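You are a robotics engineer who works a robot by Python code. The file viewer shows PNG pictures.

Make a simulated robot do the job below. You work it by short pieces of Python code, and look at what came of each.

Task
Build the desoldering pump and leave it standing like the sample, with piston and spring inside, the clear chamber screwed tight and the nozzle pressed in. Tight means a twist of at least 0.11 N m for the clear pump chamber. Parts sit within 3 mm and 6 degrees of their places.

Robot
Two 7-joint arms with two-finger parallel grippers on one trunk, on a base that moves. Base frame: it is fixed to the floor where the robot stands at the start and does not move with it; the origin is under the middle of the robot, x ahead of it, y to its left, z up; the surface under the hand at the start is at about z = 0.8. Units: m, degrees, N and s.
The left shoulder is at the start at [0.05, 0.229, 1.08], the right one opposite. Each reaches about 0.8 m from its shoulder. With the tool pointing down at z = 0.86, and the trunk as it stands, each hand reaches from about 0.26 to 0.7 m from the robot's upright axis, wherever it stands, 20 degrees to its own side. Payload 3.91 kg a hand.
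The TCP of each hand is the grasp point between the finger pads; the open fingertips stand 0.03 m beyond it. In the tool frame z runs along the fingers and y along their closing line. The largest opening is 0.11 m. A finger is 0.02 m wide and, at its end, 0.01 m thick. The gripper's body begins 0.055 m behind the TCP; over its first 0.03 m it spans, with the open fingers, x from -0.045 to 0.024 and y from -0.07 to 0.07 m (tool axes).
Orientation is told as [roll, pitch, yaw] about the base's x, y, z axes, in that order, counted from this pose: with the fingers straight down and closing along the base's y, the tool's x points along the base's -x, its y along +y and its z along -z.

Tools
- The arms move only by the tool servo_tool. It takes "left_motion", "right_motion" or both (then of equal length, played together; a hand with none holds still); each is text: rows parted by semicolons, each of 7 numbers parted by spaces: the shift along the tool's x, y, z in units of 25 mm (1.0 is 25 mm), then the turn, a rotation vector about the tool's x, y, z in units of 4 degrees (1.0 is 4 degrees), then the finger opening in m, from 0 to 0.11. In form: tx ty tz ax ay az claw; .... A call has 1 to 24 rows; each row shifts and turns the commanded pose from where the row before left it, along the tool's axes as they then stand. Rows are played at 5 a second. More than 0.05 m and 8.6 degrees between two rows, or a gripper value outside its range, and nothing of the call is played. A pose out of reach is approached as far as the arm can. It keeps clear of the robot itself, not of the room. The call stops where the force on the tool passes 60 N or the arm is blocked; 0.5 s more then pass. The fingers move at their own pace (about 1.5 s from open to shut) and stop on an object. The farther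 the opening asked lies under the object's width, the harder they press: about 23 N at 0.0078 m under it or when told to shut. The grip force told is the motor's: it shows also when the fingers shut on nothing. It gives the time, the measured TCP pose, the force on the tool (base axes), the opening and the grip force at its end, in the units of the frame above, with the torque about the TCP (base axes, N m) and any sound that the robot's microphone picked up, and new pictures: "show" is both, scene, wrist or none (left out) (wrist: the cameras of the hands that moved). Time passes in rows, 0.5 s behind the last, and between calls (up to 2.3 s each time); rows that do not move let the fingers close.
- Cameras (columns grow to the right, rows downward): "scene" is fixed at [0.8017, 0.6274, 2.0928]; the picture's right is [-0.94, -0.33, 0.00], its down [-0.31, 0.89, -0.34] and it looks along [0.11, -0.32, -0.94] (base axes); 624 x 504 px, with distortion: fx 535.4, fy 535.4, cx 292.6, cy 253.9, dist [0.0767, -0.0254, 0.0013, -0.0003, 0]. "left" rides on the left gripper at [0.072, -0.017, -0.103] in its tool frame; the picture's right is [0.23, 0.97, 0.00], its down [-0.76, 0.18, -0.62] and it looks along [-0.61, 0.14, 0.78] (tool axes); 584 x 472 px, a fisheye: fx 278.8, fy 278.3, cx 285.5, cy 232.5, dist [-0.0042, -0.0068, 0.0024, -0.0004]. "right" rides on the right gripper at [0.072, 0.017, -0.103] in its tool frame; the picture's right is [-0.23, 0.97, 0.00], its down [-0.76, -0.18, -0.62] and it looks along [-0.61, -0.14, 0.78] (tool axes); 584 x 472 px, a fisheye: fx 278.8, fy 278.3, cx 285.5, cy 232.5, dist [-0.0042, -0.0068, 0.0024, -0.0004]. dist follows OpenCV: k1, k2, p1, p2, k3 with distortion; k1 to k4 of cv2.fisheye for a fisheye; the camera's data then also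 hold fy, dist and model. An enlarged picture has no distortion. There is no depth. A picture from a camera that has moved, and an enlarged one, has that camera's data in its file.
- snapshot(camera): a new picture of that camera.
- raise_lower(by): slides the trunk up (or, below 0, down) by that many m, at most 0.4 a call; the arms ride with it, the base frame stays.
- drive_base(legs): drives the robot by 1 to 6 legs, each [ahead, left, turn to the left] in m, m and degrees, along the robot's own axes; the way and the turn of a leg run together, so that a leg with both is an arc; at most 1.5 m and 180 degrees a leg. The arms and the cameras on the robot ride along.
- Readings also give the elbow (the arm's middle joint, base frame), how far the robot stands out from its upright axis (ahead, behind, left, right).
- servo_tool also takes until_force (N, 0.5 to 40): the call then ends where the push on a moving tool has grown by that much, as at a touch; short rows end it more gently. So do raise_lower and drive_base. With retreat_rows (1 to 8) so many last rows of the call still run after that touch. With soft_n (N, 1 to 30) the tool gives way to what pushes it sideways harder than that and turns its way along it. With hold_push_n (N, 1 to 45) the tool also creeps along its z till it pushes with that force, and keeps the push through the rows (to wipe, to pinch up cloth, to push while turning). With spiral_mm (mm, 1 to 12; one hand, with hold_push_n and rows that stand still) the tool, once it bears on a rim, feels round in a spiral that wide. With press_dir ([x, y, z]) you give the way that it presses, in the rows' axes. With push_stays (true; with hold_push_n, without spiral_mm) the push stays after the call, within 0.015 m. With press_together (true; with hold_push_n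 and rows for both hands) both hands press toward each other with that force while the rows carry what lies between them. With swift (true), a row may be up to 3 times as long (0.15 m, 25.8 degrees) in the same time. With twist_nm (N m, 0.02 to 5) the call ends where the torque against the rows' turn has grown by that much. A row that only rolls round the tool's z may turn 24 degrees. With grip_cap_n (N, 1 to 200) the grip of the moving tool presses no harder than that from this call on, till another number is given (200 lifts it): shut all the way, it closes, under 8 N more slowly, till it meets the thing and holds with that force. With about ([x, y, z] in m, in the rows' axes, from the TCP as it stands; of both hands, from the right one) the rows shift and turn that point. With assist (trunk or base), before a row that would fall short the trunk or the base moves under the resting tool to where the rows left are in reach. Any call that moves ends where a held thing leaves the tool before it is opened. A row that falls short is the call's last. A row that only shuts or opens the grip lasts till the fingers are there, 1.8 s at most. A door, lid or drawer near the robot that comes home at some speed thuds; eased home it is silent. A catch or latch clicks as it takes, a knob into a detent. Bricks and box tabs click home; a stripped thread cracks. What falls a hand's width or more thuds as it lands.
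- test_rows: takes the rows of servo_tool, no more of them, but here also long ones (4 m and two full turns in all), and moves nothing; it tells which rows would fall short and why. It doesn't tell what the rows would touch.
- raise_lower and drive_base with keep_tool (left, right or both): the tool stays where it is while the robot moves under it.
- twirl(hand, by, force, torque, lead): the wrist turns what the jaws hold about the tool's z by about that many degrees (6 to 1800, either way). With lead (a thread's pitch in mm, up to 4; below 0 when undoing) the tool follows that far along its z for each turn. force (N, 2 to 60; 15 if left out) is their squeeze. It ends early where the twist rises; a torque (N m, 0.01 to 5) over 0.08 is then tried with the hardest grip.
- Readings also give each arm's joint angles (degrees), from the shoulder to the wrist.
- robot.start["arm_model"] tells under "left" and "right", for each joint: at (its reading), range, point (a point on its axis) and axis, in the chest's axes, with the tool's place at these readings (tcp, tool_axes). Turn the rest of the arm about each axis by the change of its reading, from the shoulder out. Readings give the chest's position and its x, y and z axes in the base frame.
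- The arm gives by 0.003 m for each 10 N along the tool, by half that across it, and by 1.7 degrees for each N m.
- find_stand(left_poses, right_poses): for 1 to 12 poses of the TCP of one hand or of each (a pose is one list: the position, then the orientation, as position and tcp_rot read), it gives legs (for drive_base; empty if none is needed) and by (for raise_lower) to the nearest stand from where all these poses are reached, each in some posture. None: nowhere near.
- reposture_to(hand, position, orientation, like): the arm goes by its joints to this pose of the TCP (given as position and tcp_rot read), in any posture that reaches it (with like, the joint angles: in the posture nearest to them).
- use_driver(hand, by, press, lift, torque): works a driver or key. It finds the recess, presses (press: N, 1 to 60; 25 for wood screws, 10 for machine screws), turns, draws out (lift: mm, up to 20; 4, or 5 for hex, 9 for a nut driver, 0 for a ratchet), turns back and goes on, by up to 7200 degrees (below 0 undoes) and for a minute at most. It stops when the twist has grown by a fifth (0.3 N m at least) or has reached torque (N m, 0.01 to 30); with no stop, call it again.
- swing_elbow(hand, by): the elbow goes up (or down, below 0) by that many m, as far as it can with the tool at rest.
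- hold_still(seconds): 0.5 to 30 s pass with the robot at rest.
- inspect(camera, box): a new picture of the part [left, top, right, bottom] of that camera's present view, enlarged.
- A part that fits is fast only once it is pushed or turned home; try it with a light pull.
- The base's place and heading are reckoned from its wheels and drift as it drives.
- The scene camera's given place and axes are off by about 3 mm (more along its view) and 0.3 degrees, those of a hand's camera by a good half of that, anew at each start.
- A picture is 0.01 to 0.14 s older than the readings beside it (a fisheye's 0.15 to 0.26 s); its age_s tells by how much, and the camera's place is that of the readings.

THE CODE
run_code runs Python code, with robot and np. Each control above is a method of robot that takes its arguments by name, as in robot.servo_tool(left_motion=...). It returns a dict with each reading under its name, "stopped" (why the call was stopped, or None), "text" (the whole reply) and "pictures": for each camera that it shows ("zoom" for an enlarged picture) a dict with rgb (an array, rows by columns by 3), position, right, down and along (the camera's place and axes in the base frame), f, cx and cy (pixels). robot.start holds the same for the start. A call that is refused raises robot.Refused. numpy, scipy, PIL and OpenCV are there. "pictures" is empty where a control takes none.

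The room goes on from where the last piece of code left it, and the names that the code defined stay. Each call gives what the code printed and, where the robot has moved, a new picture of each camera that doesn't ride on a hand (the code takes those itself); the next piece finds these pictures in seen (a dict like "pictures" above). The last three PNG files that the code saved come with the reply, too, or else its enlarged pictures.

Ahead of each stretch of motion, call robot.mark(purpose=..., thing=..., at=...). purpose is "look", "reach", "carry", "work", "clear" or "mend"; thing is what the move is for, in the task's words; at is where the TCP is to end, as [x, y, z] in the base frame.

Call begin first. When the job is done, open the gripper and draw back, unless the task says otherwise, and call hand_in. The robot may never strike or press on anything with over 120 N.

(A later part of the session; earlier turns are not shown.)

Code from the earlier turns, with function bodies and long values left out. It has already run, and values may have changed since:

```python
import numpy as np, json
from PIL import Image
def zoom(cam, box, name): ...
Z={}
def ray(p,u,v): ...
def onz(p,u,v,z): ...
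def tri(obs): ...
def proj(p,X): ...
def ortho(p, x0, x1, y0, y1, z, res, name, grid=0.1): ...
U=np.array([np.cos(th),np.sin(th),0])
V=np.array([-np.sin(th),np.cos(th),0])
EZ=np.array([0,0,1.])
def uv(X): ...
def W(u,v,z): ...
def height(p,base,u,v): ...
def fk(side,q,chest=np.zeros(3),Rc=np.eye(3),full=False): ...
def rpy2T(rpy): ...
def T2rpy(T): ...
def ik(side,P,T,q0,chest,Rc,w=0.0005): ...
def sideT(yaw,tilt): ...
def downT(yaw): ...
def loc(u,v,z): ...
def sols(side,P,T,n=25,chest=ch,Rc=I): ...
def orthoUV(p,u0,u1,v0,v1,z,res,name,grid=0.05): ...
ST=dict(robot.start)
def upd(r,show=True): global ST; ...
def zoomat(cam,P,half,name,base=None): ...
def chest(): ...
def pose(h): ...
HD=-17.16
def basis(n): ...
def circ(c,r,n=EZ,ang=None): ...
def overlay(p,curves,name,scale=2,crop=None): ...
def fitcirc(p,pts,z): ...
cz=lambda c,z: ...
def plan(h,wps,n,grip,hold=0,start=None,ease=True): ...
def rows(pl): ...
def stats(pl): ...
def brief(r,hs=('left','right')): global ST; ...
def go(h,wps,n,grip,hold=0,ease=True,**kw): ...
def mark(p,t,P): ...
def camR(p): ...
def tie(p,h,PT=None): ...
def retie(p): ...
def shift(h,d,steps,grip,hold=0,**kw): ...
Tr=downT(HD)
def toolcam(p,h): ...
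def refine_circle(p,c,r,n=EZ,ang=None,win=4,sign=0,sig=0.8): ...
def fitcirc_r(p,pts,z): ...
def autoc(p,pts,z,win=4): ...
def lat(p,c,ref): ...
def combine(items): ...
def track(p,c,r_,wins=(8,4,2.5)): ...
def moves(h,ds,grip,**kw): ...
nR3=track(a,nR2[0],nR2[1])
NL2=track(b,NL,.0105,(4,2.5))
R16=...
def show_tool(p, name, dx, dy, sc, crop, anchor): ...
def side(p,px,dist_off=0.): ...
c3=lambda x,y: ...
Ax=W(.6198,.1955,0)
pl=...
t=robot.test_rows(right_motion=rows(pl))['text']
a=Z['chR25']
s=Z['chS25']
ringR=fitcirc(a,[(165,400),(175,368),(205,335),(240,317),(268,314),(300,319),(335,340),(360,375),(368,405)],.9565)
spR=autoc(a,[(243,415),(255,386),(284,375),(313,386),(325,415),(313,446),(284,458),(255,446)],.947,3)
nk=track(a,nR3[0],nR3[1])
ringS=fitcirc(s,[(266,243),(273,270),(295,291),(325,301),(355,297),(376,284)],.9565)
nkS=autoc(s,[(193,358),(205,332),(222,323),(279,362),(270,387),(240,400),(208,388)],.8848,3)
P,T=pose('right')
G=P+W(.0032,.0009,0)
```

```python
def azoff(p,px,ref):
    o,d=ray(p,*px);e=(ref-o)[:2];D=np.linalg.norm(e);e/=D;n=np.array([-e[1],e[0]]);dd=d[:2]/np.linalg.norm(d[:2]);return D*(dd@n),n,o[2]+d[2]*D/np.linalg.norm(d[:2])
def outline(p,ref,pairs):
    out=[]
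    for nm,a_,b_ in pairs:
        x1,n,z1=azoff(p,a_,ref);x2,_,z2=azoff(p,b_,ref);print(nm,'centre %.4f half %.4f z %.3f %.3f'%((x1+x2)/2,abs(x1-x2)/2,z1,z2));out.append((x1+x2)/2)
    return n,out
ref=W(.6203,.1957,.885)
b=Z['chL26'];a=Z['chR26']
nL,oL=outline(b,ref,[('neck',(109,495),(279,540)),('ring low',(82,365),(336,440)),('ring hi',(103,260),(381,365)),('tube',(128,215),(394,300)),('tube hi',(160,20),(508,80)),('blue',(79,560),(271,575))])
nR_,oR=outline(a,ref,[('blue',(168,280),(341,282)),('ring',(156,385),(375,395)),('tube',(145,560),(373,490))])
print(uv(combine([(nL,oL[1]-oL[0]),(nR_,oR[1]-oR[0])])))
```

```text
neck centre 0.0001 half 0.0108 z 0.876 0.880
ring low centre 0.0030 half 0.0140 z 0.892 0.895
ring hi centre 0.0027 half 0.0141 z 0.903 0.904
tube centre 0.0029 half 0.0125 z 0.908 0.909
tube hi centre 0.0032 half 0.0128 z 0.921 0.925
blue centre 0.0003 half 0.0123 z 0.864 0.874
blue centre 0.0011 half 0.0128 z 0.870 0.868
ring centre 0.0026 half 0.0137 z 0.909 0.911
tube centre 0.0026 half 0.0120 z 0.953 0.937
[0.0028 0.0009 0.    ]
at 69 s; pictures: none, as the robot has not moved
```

```python
r=moves('right',[W(-.0026,-.0009,-.001),W(0,0,-.002),W(0,0,0)],0.016)
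Z['chR27']=tie(zoom('right',[240,90,340,190],'za'),'right')
Z['chL27']=tie(zoom('left',[260,30,400,170],'zb'),'left')
```

```text
t 69.9 stopped None
left uvz [0.6166 0.2025 0.8394] rot [0.0, 67.7, 101.0] F [0.8, -0.5, 0.9] M [0.03, -0.01, 0.01] w 0.0249 23.3 q [55.5, 19.7, -94.6, 119.7, -1.6, -45.7, -117.5] elb [0.5757 0.6571 0.9105]
right uvz [0.619  0.1962 0.9727] rot [-0.1, -0.4, -16.6] F [-0.2, 0.1, 0.9] M [0.0, -0.01, 0.03] w 0.0255 19.0 q [108.3, 45.2, -92.8, 125.1, -73.9, 91.0, -101.3] elb [ 0.5423 -0.0959  1.1554]
right joints allow a turn about the tool's z of: [300.0, -70.0]
5.02 times; it has an f, cx and cy of its own {'position': array([0.5855, 0.0425, 1.0756]), 'right': array([ 0.4978,  0.8673, -0.0001]), 'down': array([ 0.6754, -0.3877,  0.6274]), 'along': array([ 0.5441, -0.3124, -0.7787]), 'f': 1398.4, 'cx': 266.1, 'cy': 798.8, 'age_s': 0.197}
2.82 times; it has an f, cx and cy of its own {'position': array([0.6527, 0.0833, 0.9456]), 'right': array([-0.9389, -0.2721,  0.2106]), 'down': array([-0.3413,  0.8141, -0.47  ]), 'along': array([-0.0436, -0.5132, -0.8571]), 'f': 786.0, 'cx': 120.7, 'cy': 763.8, 'age_s': 0.21}
at 70 s; pictures: scene, za.png, zb.png
```

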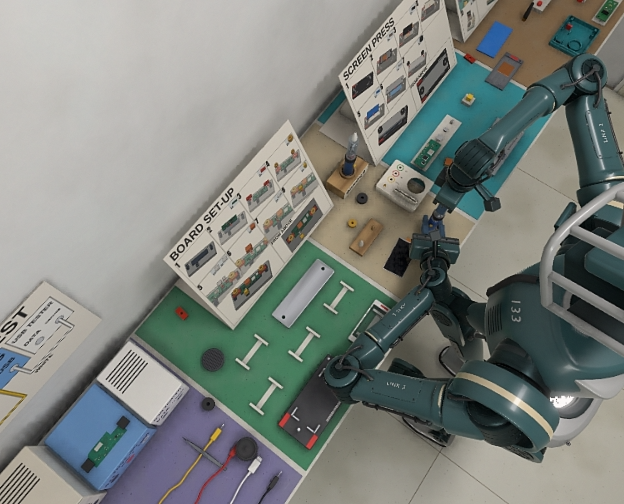

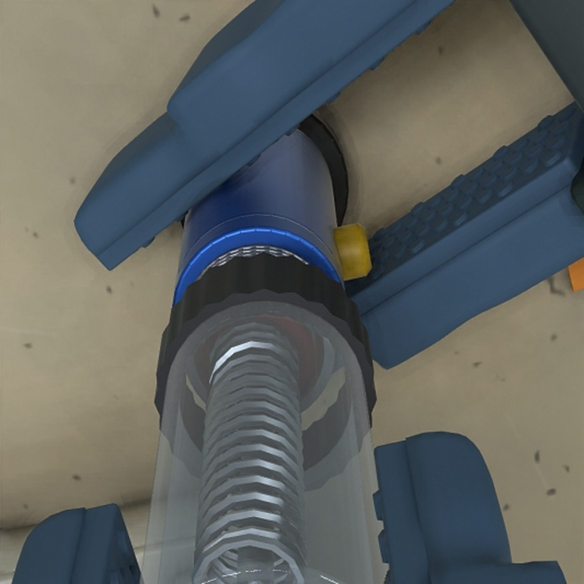

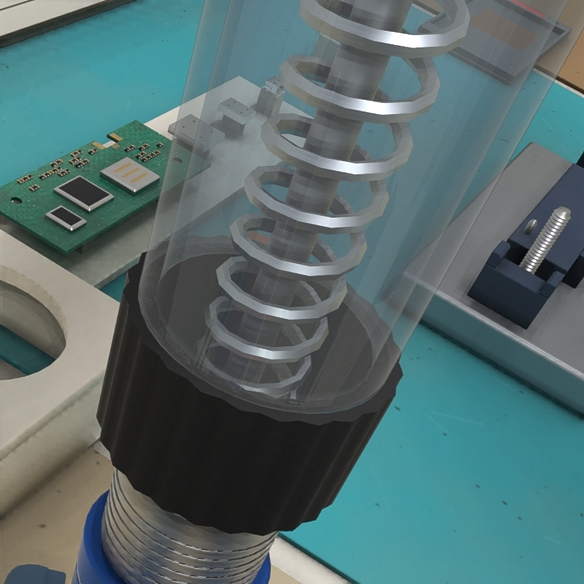

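```python
b=Z['chL27'];a=Z['chR27']
nL,oL=outline(b,ref,[('neck',(109,495),(275,548)),('ring low',(99,405),(349,473)),('ring hi',(121,300),(396,395)),('tube',(150,245),(412,335)),('tube hi',(203,20),(546,100))])
nR_,oR=outline(a,ref,[('blue',(180,258),(338,240)),('ring',(156,385),(375,395))])
print(uv(combine([(nL,oL[1]-oL[0]),(nR_,oR[1]-oR[0])])))
print('ring bottom',fitcirc(b,[(101,440),(113,466),(150,498),(200,525),(275,533),(315,519)],.887))
```

```text
neck centre -0.0001 half 0.0108 z 0.876 0.878
ring low centre 0.0000 half 0.0141 z 0.888 0.892
ring hi centre 0.0000 half 0.0142 z 0.900 0.902
tube centre -0.0000 half 0.0127 z 0.906 0.907
tube hi centre -0.0001 half 0.0128 z 0.922 0.925
blue centre -0.0007 half 0.0131 z 0.843 0.832
ring centre 0.0001 half 0.0146 z 0.895 0.898
[-0.0001  0.0009  0.    ]
ring bottom (array([0.6505, 0.001 , 0.887 ]), np.float64(0.014830926903313038), np.float64(0.00018915965859859878))
at 70 s; pictures: none, as the robot has not moved
```

```python
mark('work','clear chamber',cz(Ax,.96))
r=moves('right',[W(0,-.0007,-.0005)]+[W(0,0,-.0012)]*12,0.016,until_force=4)
Z['chR28']=tie(zoom('right',[240,90,340,190],'za'),'right')
Z['chL28']=tie(zoom('left',[250,50,390,190],'zb'),'left')
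```

```text
t 73.3 stopped stopped in row 13 (right hand): the force on the tool changed by as much as was asked; the commanded pose now lies on the row's line, as far along as the tool got
left uvz [0.6167 0.2027 0.8393] rot [-0.1, 67.9, 101.1] F [0.6, 0.7, -0.7] M [-0.04, 0.01, 0.03] w 0.0249 22.9 q [55.4, 19.8, -94.6, 119.7, -1.6, -45.6, -117.5] elb [0.577  0.6566 0.9064]
right uvz [0.6208 0.195  0.9601] rot [-0.1, -0.3, -16.6] F [0.2, -0.7, 0.2] M [0.0, 0.01, -0.02] w 0.0255 19.2 q [106.7, 45.5, -93.7, 125.7, -75.9, 90.0, -101.2] elb [ 0.5443 -0.0945  1.1452]
right joints allow a turn about the tool's z of: [290.0, -70.0]
stopped in row 13 (right hand): the force on the tool changed by as much as was asked; the commanded pose now lies on the row's line, as far along as the tool got
5.02 times; it has an f, cx and cy of its own {'position': array([0.5864, 0.0399, 1.0627]), 'right': array([ 0.4966,  0.868 , -0.0006]), 'down': array([ 0.6769, -0.3868,  0.6263]), 'along': array([ 0.5434, -0.3114, -0.7796]), 'f': 1398.4, 'cx': 266.1, 'cy': 798.8, 'age_s': 0.219}
3.14 times; it has an f, cx and cy of its own {'position': array([0.6528, 0.0834, 0.9455]), 'right': array([-0.939 , -0.272 ,  0.2104]), 'down': array([-0.3411,  0.8137, -0.4706]), 'along': array([-0.0433, -0.5138, -0.8568]), 'f': 874.5, 'cx': 152.2, 'cy': 719.1, 'age_s': 0.198}
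at 73 s; pictures: scene, za.png, zb.png
```

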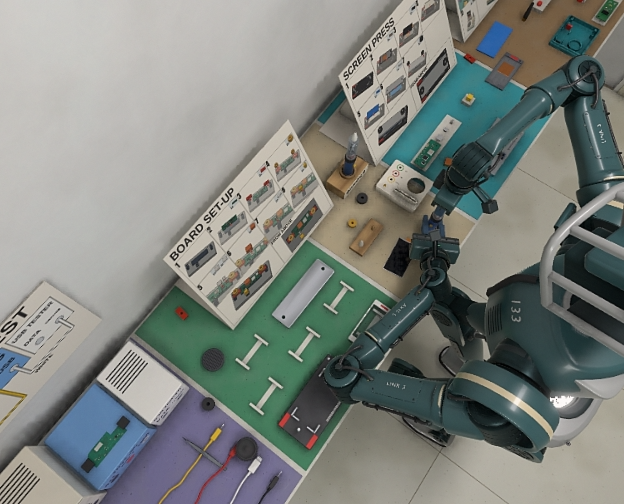

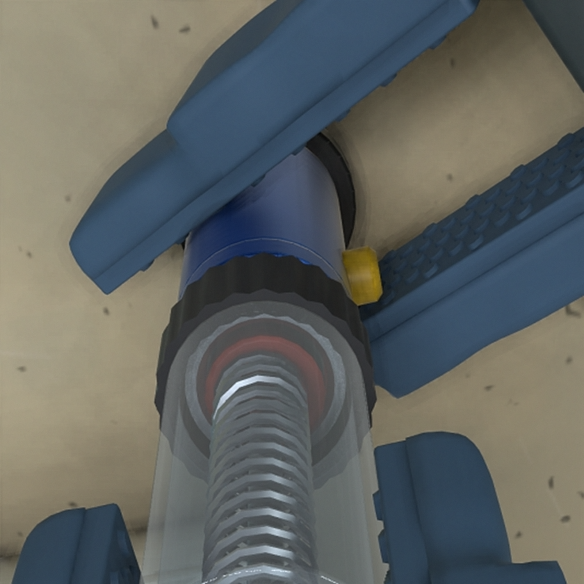

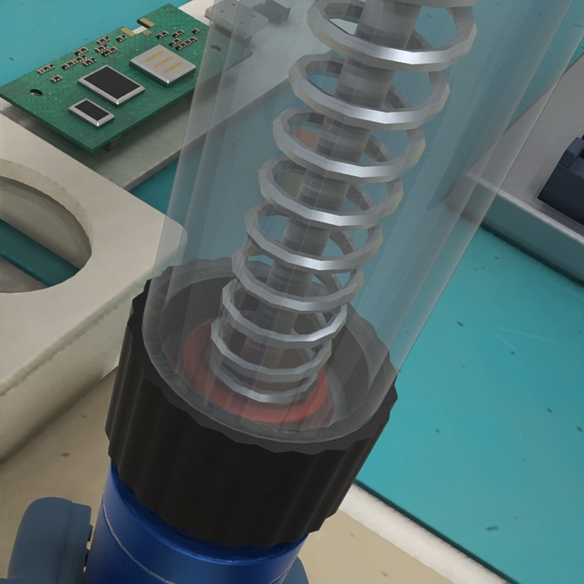

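```python
mark('work','clear chamber',cz(Ax,.956))
r=robot.twirl(hand='right',by=1440,force=15,torque=0.16,lead=1.5)
brief(r);print({k:v for k,v in r.items() if not k.startswith(('left_','right_','chest','text','pictures'))})
Z['chL29']=tie(zoom('left',[230,60,390,240],'zb'),'left')
Z['chR29']=tie(zoom('right',[215,100,365,265],'za'),'right')
```

```text
t 138.3 stopped the twist at the wrist rose to the torque asked for
left uvz [0.6166 0.2025 0.8394] rot [-0.1, 67.8, 101.1] F [-0.9, -0.4, -0.3] M [-0.04, -0.03, -0.01] w 0.0249 23.0 q [55.5, 19.7, -94.6, 119.7, -1.5, -45.7, -117.5] elb [0.5766 0.6562 0.91  ]
right uvz [0.6222 0.197  0.9562] rot [0.2, 0.2, -134.6] F [0.5, 0.5, 0.6] M [0.05, 0.01, 0.01] w 0.0404 0.0 q [80.6, 42.1, -65.4, 125.6, -85.2, 108.7, 19.6] elb [ 0.562  -0.0832  1.0528]
left_mean force: [-0.2, 0.17, -0.09]
right_mean force: [0.11, -0.08, 0.01]
fingers rolled: 1069.0
strokes: 8
stopped: the twist at the wrist rose to the torque asked for
{'stopped': 'the twist at the wrist rose to the torque asked for', 't': 138.3, 'trunk travel left (down, up)': [-0.3, 0.203], 'robot x, y, heading': [0.3656, 0.2462, -17.7], 'stands out': [0.419, 0.295, 0.369, 0.492], 'fingers rolled': 1069.0, 'strokes': 8}
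2.65 times; it has an f, cx and cy of its own {'position': array([0.6528, 0.0833, 0.9456]), 'right': array([-0.9389, -0.2721,  0.2107]), 'down': array([-0.3413,  0.8141, -0.4698]), 'along': array([-0.0437, -0.5131, -0.8572]), 'f': 739.6, 'cx': 208.0, 'cy': 562.9, 'age_s': 0.207}
3.20 times; it has an f, cx and cy of its own {'position': array([0.7143, 0.0425, 1.0616]), 'right': array([ 0.5336, -0.8457,  0.0015]), 'down': array([-0.6646, -0.4182,  0.6192]), 'along': array([-0.5231, -0.3314, -0.7852]), 'f': 893.4, 'cx': 274.8, 'cy': 475.9, 'age_s': 0.194}
at 138 s; pictures: scene, zb.png, za.png
```

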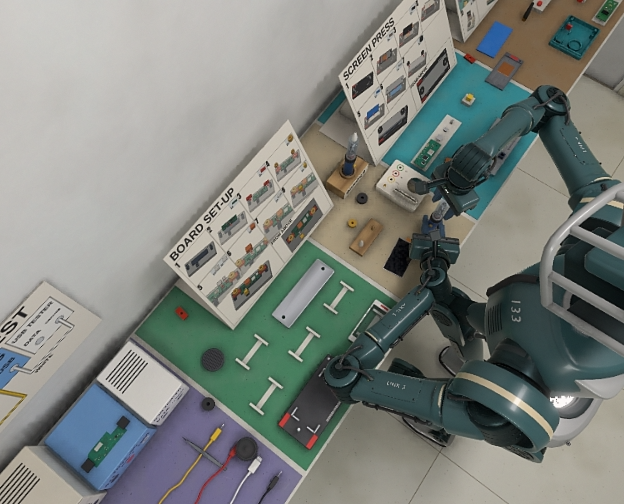

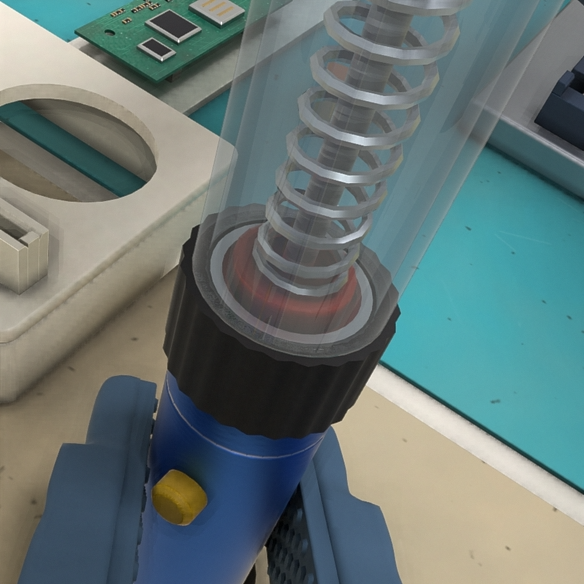

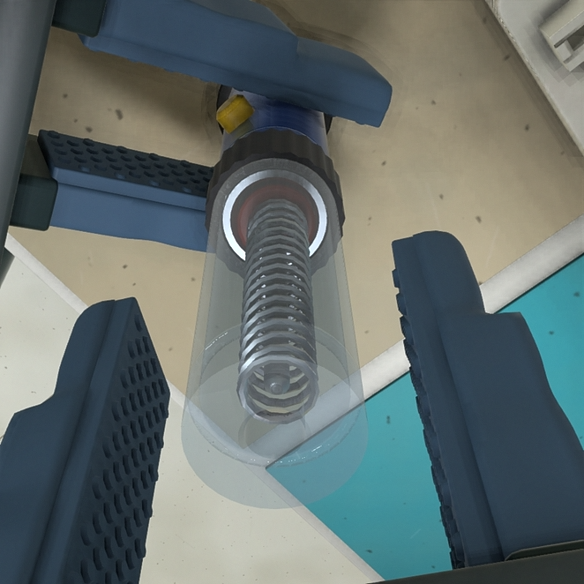

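```python
b=Z['chL29']
print('button before/after',uv(onz(Z['bodyL8'],241,463,.849)),uv(onz(b,180,497,.849)))
NLc=NL2[0]
overlay(b,[circ(cz(NLc,.8848),.0105),circ(cz(NLc,.8712),.0148),circ(cz(NLc,.8852),.0148),circ(cz(NLc,.864),.0128)],'o',2,(130,170,430,540))
a=Z['sprR15']
nb=fitcirc(a,[(392,212),(400,191),(418,181),(435,179)],.8115);print('nozzle base',uv(nb[0]),nb[1:])
print('tip R16',[uv(onz(R16,366,146,z)) for z in (.838,.84)],'tip R15',[uv(onz(a,478,269,z)) for z in (.838,.84)])
Nz=W(.7372,.3422,0)
overlay(a,[circ(cz(Nz,.811),.0068),circ(cz(Nz,.821),.0068),circ(cz(Nz,.8375),.002)],'o2',4,(370,160,510,300))
Z['sampleTop']=zoom('scene',[338,128,368,158],'zc')
C,Rc=chest();q=np.array(ST['right_joint angles'])
for yaw in (-134.6,-60):
  for P_ in (W(.62,.196,1.0),W(.737,.342,.95),W(.737,.342,.843)):
    q2,e=ik('right',P_,downT(yaw),q,C,Rc);pts=fk('right',q2,C,Rc,True)[2];el,wr=pts[3],pts[5]
    top=cz(Ax,.957);s_=np.clip((top-el)@(wr-el)/((wr-el)@(wr-el)),0,1);print(yaw,np.round(q2),uv(el),uv(wr),'forearm to pump top',np.linalg.norm(el+s_*(wr-el)-top))
```

```text
button before/after [0.6212 0.2074 0.849 ] [0.6216 0.2074 0.849 ]
nozzle base [0.7366 0.3425 0.8115] (np.float64(0.0059423619652642515), np.float64(0.000113896293054065))
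tip R16 [array([0.7379, 0.341 , 0.838 ]), array([0.7371, 0.3406, 0.84  ])] tip R15 [array([0.7362, 0.3424, 0.838 ]), array([0.7344, 0.3412, 0.84  ])]
15.35 times; it has an f, cx and cy of its own {'position': array([0.8017, 0.6274, 2.0928]), 'right': array([-0.9432, -0.3323,  0.    ]), 'down': array([-0.3128,  0.8877, -0.338 ]), 'along': array([ 0.1123, -0.3188, -0.9411]), 'f': 8220.8, 'cx': -612.0, 'cy': 1948.3, 'age_s': 0.103}
-134.6 [ 86.  41. -62. 123. -78. 113.  21.] [ 0.5698 -0.0758  1.0713] [0.62   0.1959 1.19  ] forearm to pump top 0.21389114744760562
-134.6 [ 86.  11. -74.  86. -95. 105.  10.] [0.6317 0.0705 1.0645] [0.737  0.3419 1.14  ] forearm to pump top 0.14369147598549573
-134.6 [  76.   12.  -80.   86. -104.   95.    9.] [0.6229 0.0647 1.0092] [0.737  0.3419 1.033 ] forearm to pump top 0.08096003219361995
-60 [ 83.  39. -59. 123. -80. 115. -53.] [ 0.5727 -0.071   1.0598] [0.62   0.1959 1.19  ] forearm to pump top 0.2098378988170029
-60 [ 87.  11. -75.  86. -94. 104. -64.] [0.6317 0.0694 1.069 ] [0.737  0.3419 1.14  ] forearm to pump top 0.14694758713692377
-60 [  79.   13.  -84.   86. -101.   93.  -65.] [0.6252 0.063  1.0213] [0.737 0.342 1.033] forearm to pump top 0.08781269162218594
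at 138 s; pictures: o.png, o2.png, zc.png
```

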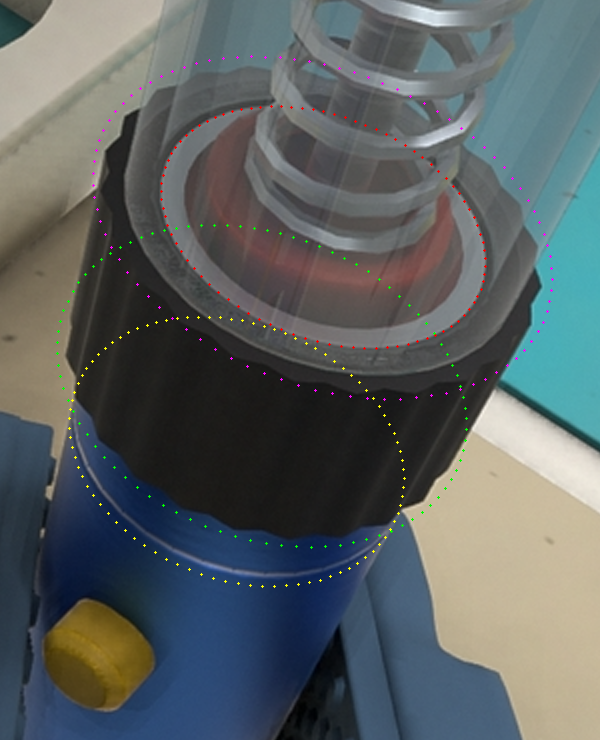

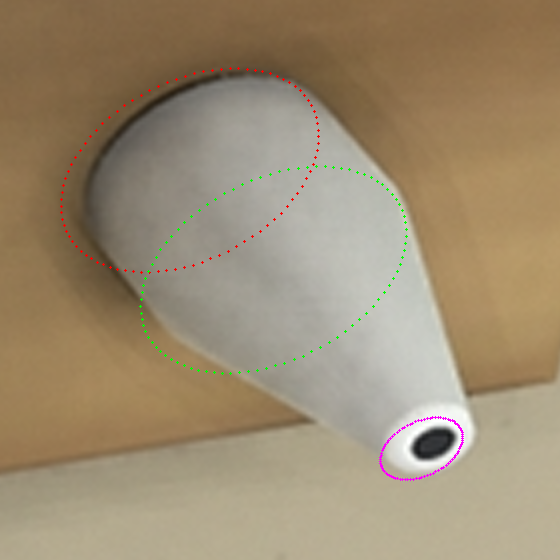

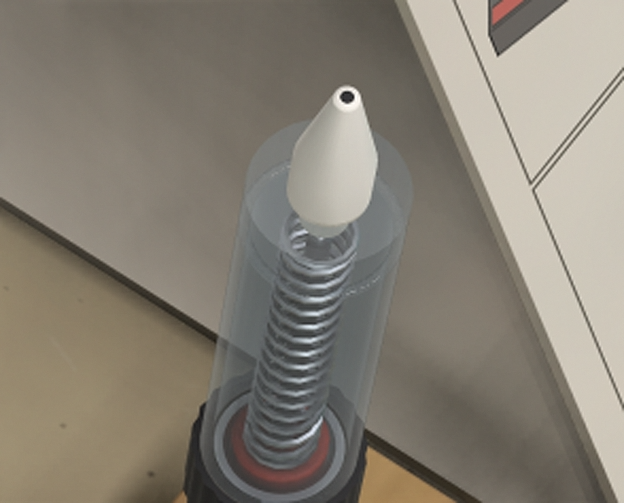

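```python
P,T=pose('right');Tn=downT(-150)
Nz=W(.7368,.3418,0)
mark('reach','nozzle',cz(Nz,.844))
pl=plan('right',[(P+0.04*EZ,T),(W(.655,.24,1.008),downT(-140)),(W(.728,.33,.945),Tn),(cz(Nz,.88),Tn)],16,lambda s:0.04-0.01*min(1,max(0,(s-.3)*2)),hold=1);print(stats(pl))
t=robot.test_rows(right_motion=rows(pl))['text'];print(t)
if 'every row' in t:
    r=brief(robot.servo_tool(right_motion=rows(pl)))
    R30=tie(robot.snapshot(camera='right')['pictures']['right'],'right');Image.fromarray(R30['rgb']).save('r.png')
    Z['nzR30']=tie(zoom('right',[235,120,335,220],'za'),'right')
    Z['nzS30']=zoom('scene',[335,200,395,260],'zb')
```

```text
max step 0.025 m 1.9 deg
every row is in reach
t 141.9 stopped None
left uvz [0.6168 0.2027 0.8394] rot [-0.1, 67.8, 101.1] F [-0.7, -0.4, 0.9] M [0.01, -0.01, -0.02] w 0.0249 22.8 q [55.6, 19.8, -94.6, 119.7, -1.4, -45.7, -117.5] elb [0.5766 0.6562 0.91  ]
right uvz [0.7352 0.3406 0.8812] rot [-0.2, -0.3, -149.9] F [-0.8, -0.1, 0.7] M [0.02, -0.02, -0.01] w 0.0304 0.0 q [90.7, 13.2, -92.7, 87.0, -88.9, 87.6, 25.9] elb [0.6306 0.0585 1.0819]
right joints allow a turn about the tool's z of: [150.0, -190.0]
5.39 times; it has an f, cx and cy of its own {'position': array([0.8756, 0.1291, 0.9831]), 'right': array([ 0.2903, -0.9569, -0.0029]), 'down': array([-0.7471, -0.2285,  0.6243]), 'along': array([-0.5981, -0.1791, -0.7812]), 'f': 1503.4, 'cx': 294.6, 'cy': 651.7, 'age_s': 0.196}
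8.40 times; it has an f, cx and cy of its own {'position': array([0.8017, 0.6274, 2.0928]), 'right': array([-0.9432, -0.3323,  0.    ]), 'down': array([-0.3128,  0.8877, -0.338 ]), 'along': array([ 0.1123, -0.3188, -0.9411]), 'f': 4497.5, 'cx': -294.9, 'cy': 452.1, 'age_s': 0.105}
at 142 s; pictures: scene, r.png, za.png, zb.png
```

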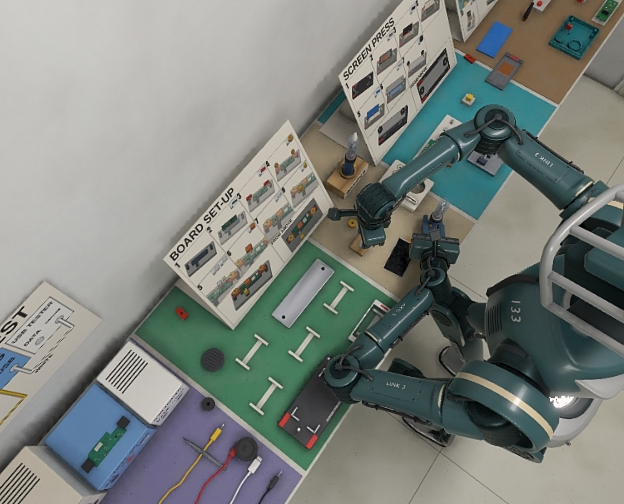

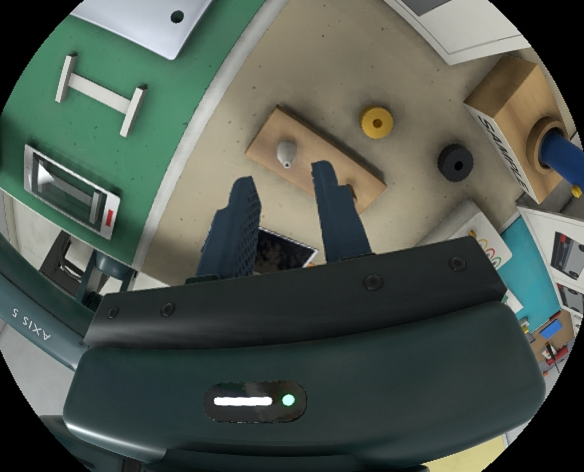

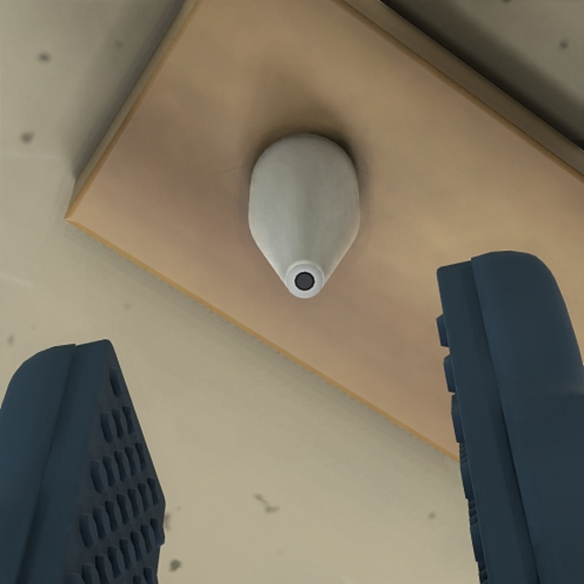

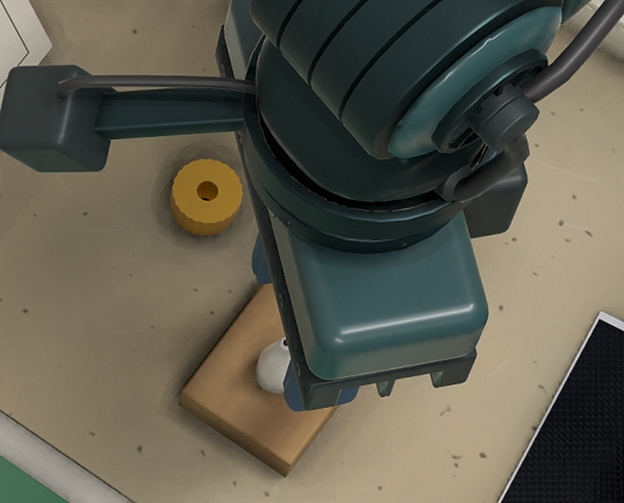

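```python
a=Z['nzR30']
nbp=[(251,180),(257,157),(276,139),(303,133),(330,139),(349,157),(356,180)]
c,r_,e=fitcirc(a,nbp,.811);print(uv(c),r_,e,height(a,c,304.5,280))
print(tri([(a,304.5,280),(Z['sprR15'],478,269),(R16,366,146)]),uv(tri([(a,304.5,280),(Z['sprR15'],478,269),(R16,366,146)])[0]))
print('tray corner',uv(tri([(a,65,218),(Z['sprR15'],543,105)])[0]))
Nz=cz(c,0)
mark('reach','nozzle',cz(Nz,.8445))
r=go('right',[(cz(Nz,.862),Tn),(cz(Nz,.8445),Tn)],6,0.024,hold=1,until_force=5)
Z['nzR31']=tie(zoom('right',[235,140,335,240],'za'),'right')
Z['nzL31']=tie(zoom('left',[0,230,90,330],'zb'),'left')
```

```text
[0.7408 0.3431 0.811 ] 0.006250313585541386 0.00010818768763374512 (np.float64(0.8368199689228667), np.float64(0.00010220911989679961))
(array([0.8077, 0.1094, 0.8347]), [0.0007, 0.0016, 0.0011]) [0.7394 0.3428 0.8347]
tray corner [0.7194 0.3653 0.8086]
max step 0.008 m 0.1 deg
t 143.9 stopped None
right uvz [0.7419 0.3433 0.8439] rot [-0.1, 0.3, -150.0] F [0.6, 0.4, 1.6] M [-0.02, -0.01, -0.02] w 0.0243 0.0 q [87.4, 12.4, -94.8, 84.9, -92.1, 84.1, 25.0] elb [0.6307 0.0648 1.0643]
right joints allow a turn about the tool's z of: [160.0, -190.0]
5.55 times; it has an f, cx and cy of its own {'position': array([0.8812, 0.1296, 0.9476]), 'right': array([ 0.2891, -0.9574, -0.0013]), 'down': array([-0.7515, -0.2277,  0.6191]), 'along': array([-0.593 , -0.178 , -0.7853]), 'f': 1548.4, 'cx': 294.7, 'cy': 541.2, 'age_s': 0.193}
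2.12 times; it has an f, cx and cy of its own {'position': array([0.6529, 0.0834, 0.9456]), 'right': array([-0.939 , -0.2721,  0.2104]), 'down': array([-0.3412,  0.8142, -0.4698]), 'along': array([-0.0435, -0.513 , -0.8573]), 'f': 591.6, 'cx': 1085.7, 'cy': 110.4, 'age_s': 0.206}
at 144 s; pictures: scene, za.png, zb.png
```

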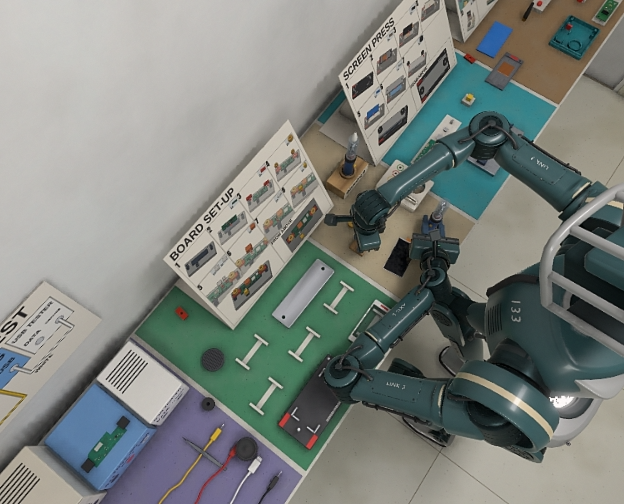

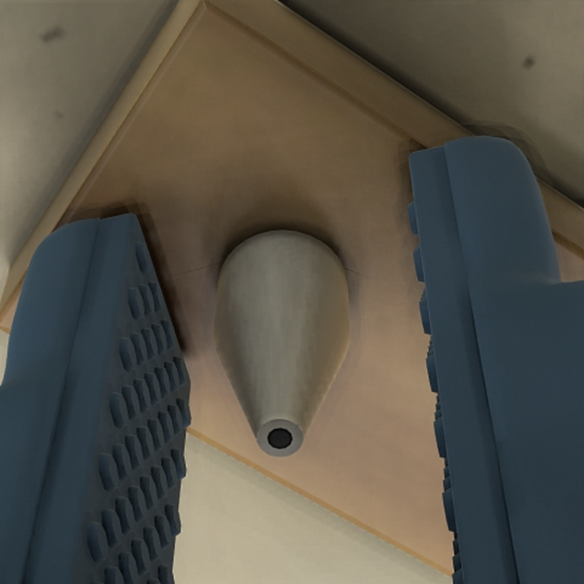

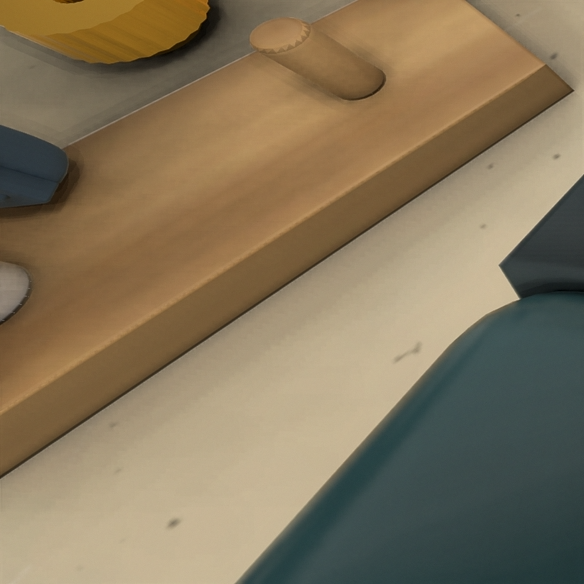

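```python
tc=toolcam(Z['nzR31'],'right')
nb2=[(218,283),(225,257),(249,237),(281,230),(315,237),(339,257),(348,283)]
for zt in (.031,.033,.035):
    c,r_,e=fitcirc(tc,nb2,zt);print(c,r_,e,height(tc,c,279.5,437.5))
print('corner',tri([(Z['nzR30'],65,218),(Z['sprR15'],543,105)])[0], onz(Z['nzR31'],0,330,.811))
b=Z['nzL31'];P,T=pose('right')
print('finger tip seen from left',onz(b,55,196,.8139),'expected',P+T@[-.0105,.0132,.03],P+T@[-.0105,.0225,.03])
overlay(b,[np.array([P+T@[x,y,.03] for x in np.linspace(-.0105,.0105,12)]) for y in (.0132,.021)]+[circ(cz(P,.811),.00625),circ(cz(W(.738,.288,0),.811),.004)],'o',2,(0,0,420,360))
```

```text
[-0.001  -0.0012  0.031 ] 0.006423246416139607 0.00011625103095260284 (np.float64(0.005473778746013125), np.float64(8.754099695176956e-05))
[-0.0021 -0.0015  0.033 ] 0.0065191157657271395 0.00011798612102452075 (np.float64(0.007092790369316926), np.float64(8.884757907636955e-05))
[-0.0031 -0.0018  0.035 ] 0.006614985115318648 0.00011972121109939289 (np.float64(0.008711801992630538), np.float64(9.015416120495079e-05))
corner [0.7952 0.1368 0.8086] [0.7949 0.1355 0.811 ]
finger tip seen from left [0.8094 0.0906 0.8139] expected [0.8078 0.0925 0.8138] [0.8125 0.0845 0.8138]
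at 144 s; pictures: o.png
```

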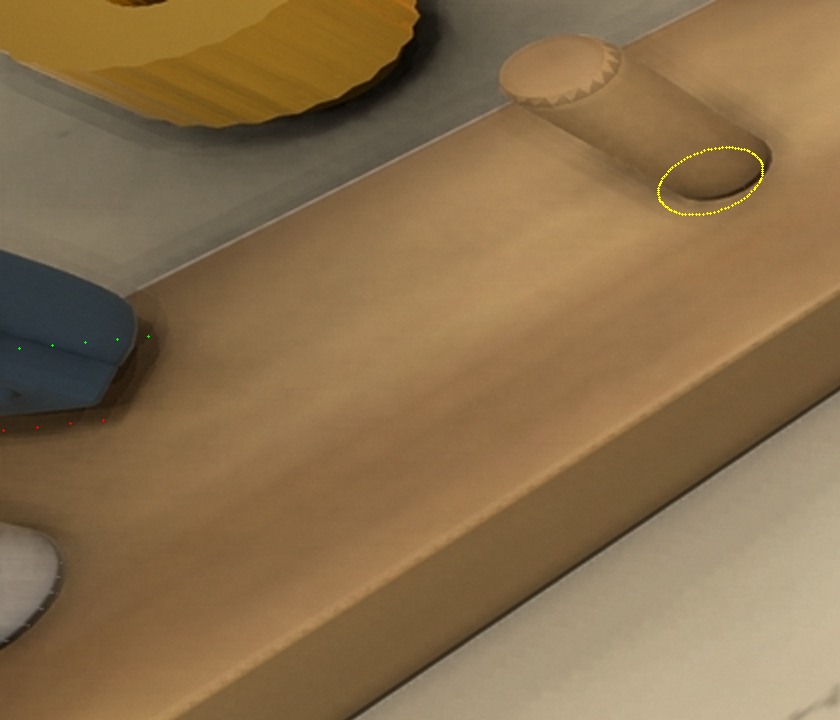

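```python
r=brief(robot.servo_tool(right_motion='-0.07 -0.065 0 0 0 0 0.024;0 0 0 0 0 0 0.021;0 0 0 0 0 0 0.0'),('right',))
Z['nzR32']=tie(zoom('right',[235,140,335,240],'za'),'right')
Z['nzL32']=tie(zoom('left',[0,230,90,330],'zb'),'left')
```

```text
t 144.9 stopped None
right uvz [0.7399 0.3421 0.8444] rot [0.0, 0.3, -150.0] F [0.1, 0.8, -0.1] M [0.01, -0.04, -0.02] w 0.0115 23.1 q [87.4, 12.6, -94.8, 85.6, -92.2, 84.1, 25.4] elb [0.6294 0.0627 1.0672]
left_mean force: [0.23, 0.0, 0.2]
right_mean force: [0.17, -0.09, -0.03]
right joints allow a turn about the tool's z of: [150.0, -190.0]
5.55 times; it has an f, cx and cy of its own {'position': array([0.8788, 0.1299, 0.9475]), 'right': array([ 0.2894, -0.9572, -0.0013]), 'down': array([-0.7515, -0.228 ,  0.6191]), 'along': array([-0.5929, -0.1781, -0.7853]), 'f': 1548.4, 'cx': 294.7, 'cy': 541.2, 'age_s': 0.218}
2.12 times; it has an f, cx and cy of its own {'position': array([0.6529, 0.0834, 0.9456]), 'right': array([-0.939 , -0.2721,  0.2105]), 'down': array([-0.3412,  0.8142, -0.4698]), 'along': array([-0.0436, -0.513 , -0.8573]), 'f': 591.6, 'cx': 1085.7, 'cy': 110.4, 'age_s': 0.197}
at 145 s; pictures: scene, za.png, zb.png
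```

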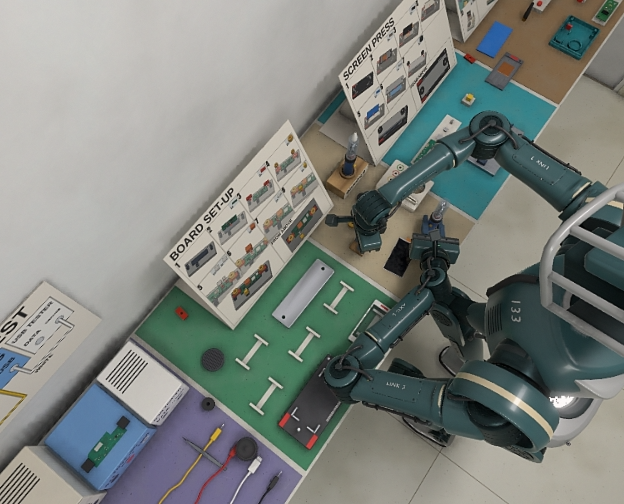

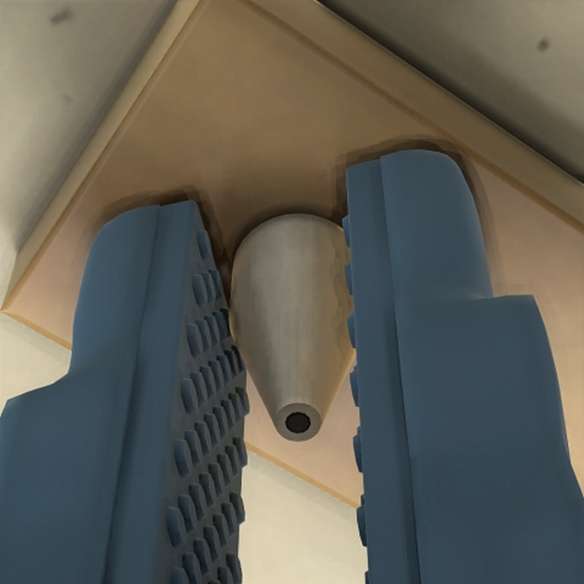

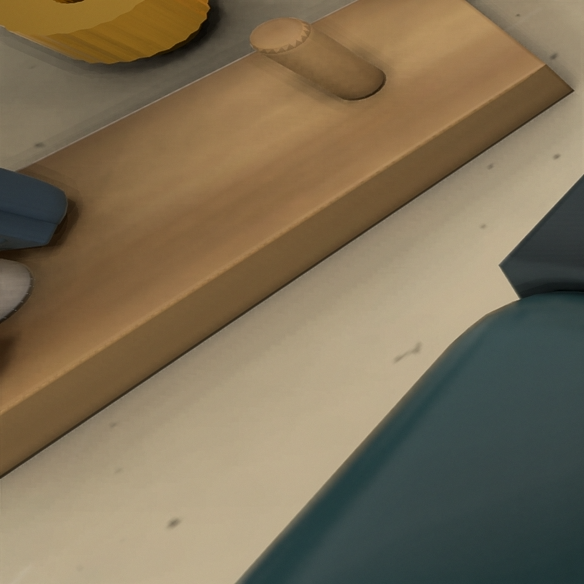

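```python
P,T=pose('right');Ax=W(.6215,.1962,0)
mark('carry','nozzle',cz(Ax,.99))
pl=plan('right',[(P+0.022*EZ,Tn),(P+0.065*EZ-.003*U-.004*V,Tn),(W(.69,.28,.995),Tn),(W(.637,.215,1.02),Tn),(cz(Ax,1.006),Tn)],17,0.0,hold=1);print(stats(pl))
t=robot.test_rows(right_motion=rows(pl))['text'];print(t)
if 'every row' in t:
    r=brief(robot.servo_tool(right_motion=rows(pl)))
    Z['nzR33']=tie(zoom('right',[240,130,335,225],'za'),'right')
    Z['nzS33']=zoom('scene',[425,175,470,220],'zb')
```

```text
max step 0.024 m 0.2 deg
every row is in reach
t 148.7 stopped None
left uvz [0.6168 0.2027 0.8394] rot [-0.2, 67.8, 101.1] F [0.5, -0.6, -0.6] M [0.02, 0.0, -0.01] w 0.0247 23.2 q [55.8, 19.8, -94.5, 120.0, -1.1, -45.9, -117.5] elb [0.5775 0.6545 0.9085]
right uvz [0.6209 0.1986 1.006 ] rot [-0.1, -0.1, -149.9] F [0.0, -0.5, -0.1] M [-0.04, 0.01, -0.01] w 0.0115 22.3 q [103.9, 43.7, -81.1, 122.1, -71.3, 100.0, 33.1] elb [ 0.5518 -0.0895  1.1394]
right joints allow a turn about the tool's z of: [140.0, -210.0]
5.75 times; it has an f, cx and cy of its own {'position': array([0.7234, 0.0268, 1.11  ]), 'right': array([ 0.2908, -0.9568, -0.0016]), 'down': array([-0.747 , -0.2281,  0.6245]), 'along': array([-0.5979, -0.1804, -0.7811]), 'f': 1604.4, 'cx': 279.4, 'cy': 626.9, 'age_s': 0.191}
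11.21 times; it has an f, cx and cy of its own {'position': array([0.8017, 0.6274, 2.0928]), 'right': array([-0.9432, -0.3323,  0.    ]), 'down': array([-0.3128,  0.8877, -0.338 ]), 'along': array([ 0.1123, -0.3188, -0.9411]), 'f': 6002.3, 'cx': -1412.9, 'cy': 880.4, 'age_s': 0.099}
at 149 s; pictures: scene, za.png, zb.png
```

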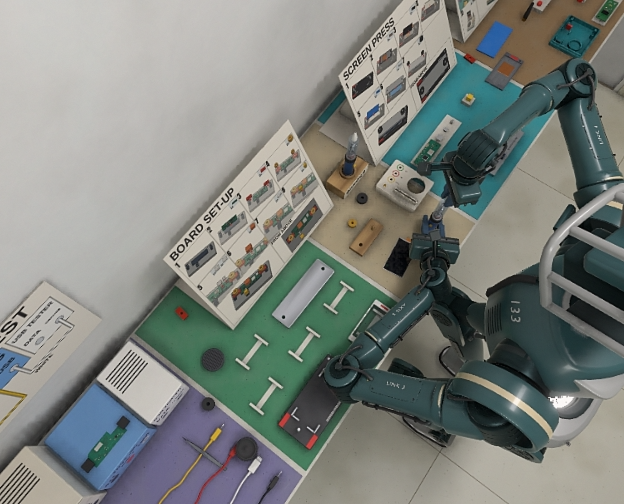

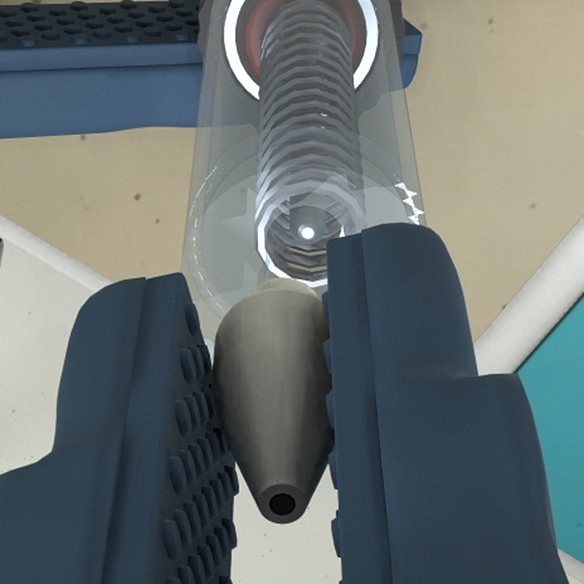

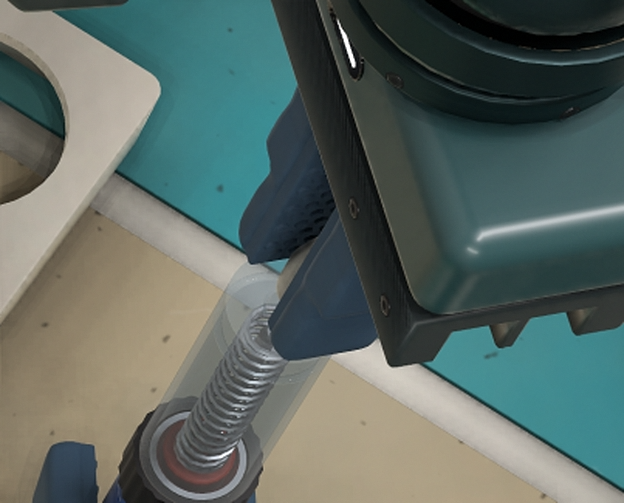

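```python
Z['nzR33b']=tie(zoom('right',[255,105,330,180],'za'),'right')
a=Z['nzR33b'];P,T=pose('right')
nk=track(a,W(.6215,.1962,.8848),.0106,(14,6,3));print('neck',uv(nk[0]),nk[1:],'tool',T.T@(nk[0]-P))
tc=toolcam(Z['nzR33'],'right')
print('nozzle tip',onz(tc,282,503,.0075),'shoulder',fitcirc(tc,[(215,345),(221,320),(243,297),(278,290),(312,298)],.0335))
print('shank',[fitcirc(tc,[(257,291),(267,281),(282,278),(300,281),(316,293)],z) for z in (.041,.043)])
print('rod tip',onz(tc,306,232,1.006-.9465))
a=Z['nzR33']
n_,o_=outline(a,cz(nk[0],.95),[('tube low',(199,110),(407,110)),('tube hi',(186,230),(422,205)),('nozzle',(214,360),(338,365))])
overlay(a,[circ(cz(nk[0],.956),.0128),circ(cz(nk[0],.944),.0128),circ(cz(nk[0],.956),.0043),circ(nk[0],.0106),circ(P+T@[0,0,.0335],.0065),circ(P+T@[0,0,.042],.004)],'o',2,(150,0,460,420))
```

```text
6.81 times; it has an f, cx and cy of its own {'position': array([0.7234, 0.0268, 1.11  ]), 'right': array([ 0.2908, -0.9568, -0.0016]), 'down': array([-0.747 , -0.2281,  0.6245]), 'along': array([-0.5979, -0.1804, -0.7811]), 'f': 1898.8, 'cx': 239.6, 'cy': 946.4, 'age_s': 0.191}
neck [0.622  0.1959 0.8848] (np.float64(0.010620497400841181), np.float64(1.8828294307229876e-05), 66) tool [-0.0011  0.0029  0.1212]
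nozzle tip [-0.001   0.0002  0.0075] shoulder (array([-0.0005, -0.0002,  0.0335]), np.float64(0.005944176242506132), np.float64(0.00010845794692428742))
shank [(array([-0.0008,  0.0006,  0.041 ]), np.float64(0.00354232950707784), np.float64(0.0001055410240171353)), (array([-0.0018,  0.0004,  0.043 ]), np.float64(0.0035915285266220763), np.float64(0.00010700687146708229))]
rod tip [-0.0015  0.0028  0.0595]
tube low centre 0.0000 half 0.0128 z 0.914 0.916
tube hi centre 0.0000 half 0.0128 z 0.948 0.944
nozzle centre -0.0030 half 0.0058 z 0.976 0.976
at 149 s; pictures: za.png, o.png
```

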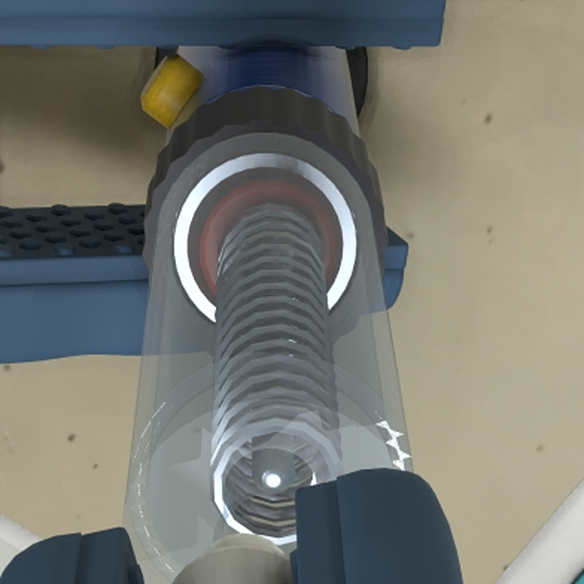

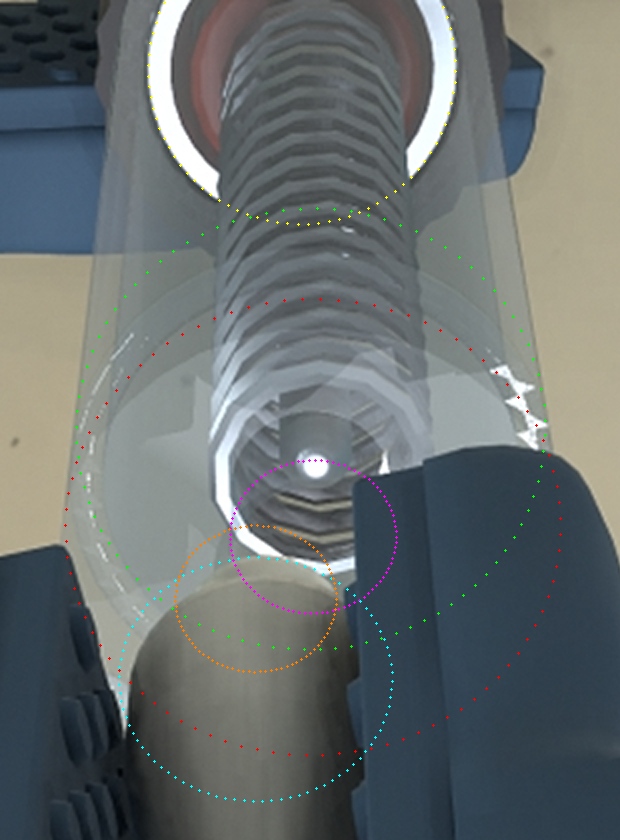

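```python
r=brief(robot.servo_tool(right_motion='-0.012 0.114 0.04 0 0 0 0;0 0 0.08 0 0 0 0;0 0 0 0 0 0 0'),('right',))
Z['nzR34']=tie(zoom('right',[250,112,335,200],'za'),'right')
Z['nzS34']=zoom('scene',[425,175,470,220],'zb')
a=Z['nzR34'];P,T=pose('right')
nk2=track(a,nk[0],.0106,(14,6,3));print('neck',uv(nk2[0]),nk2[1:],'tool',T.T@(nk2[0]-P))
```

```text
t 149.6 stopped None
right uvz [0.6239 0.1957 1.0025] rot [-0.1, -0.1, -149.9] F [0.7, -0.3, -0.5] M [0.04, -0.02, -0.01] w 0.0115 23.1 q [103.4, 44.3, -81.4, 122.1, -71.9, 99.9, 32.3] elb [ 0.5519 -0.0888  1.1342]
right joints allow a turn about the tool's z of: [140.0, -200.0]
5.96 times; it has an f, cx and cy of its own {'position': array([0.7251, 0.0245, 1.1068]), 'right': array([ 0.2892, -0.9572, -0.0016]), 'down': array([-0.7467, -0.2267,  0.6253]), 'along': array([-0.5989, -0.1795, -0.7804]), 'f': 1662.4, 'cx': 246.1, 'cy': 778.5, 'age_s': 0.192}
11.21 times; it has an f, cx and cy of its own {'position': array([0.8017, 0.6274, 2.0928]), 'right': array([-0.9432, -0.3323,  0.    ]), 'down': array([-0.3128,  0.8877, -0.338 ]), 'along': array([ 0.1123, -0.3188, -0.9411]), 'f': 6002.3, 'cx': -1412.9, 'cy': 880.4, 'age_s': 0.068}
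neck [0.6231 0.1962 0.8848] (np.float64(0.010133636780011628), np.float64(0.00014069857117078068), 46) tool [ 0.     -0.0007  0.1177]
at 150 s; pictures: scene, za.png, zb.png
```

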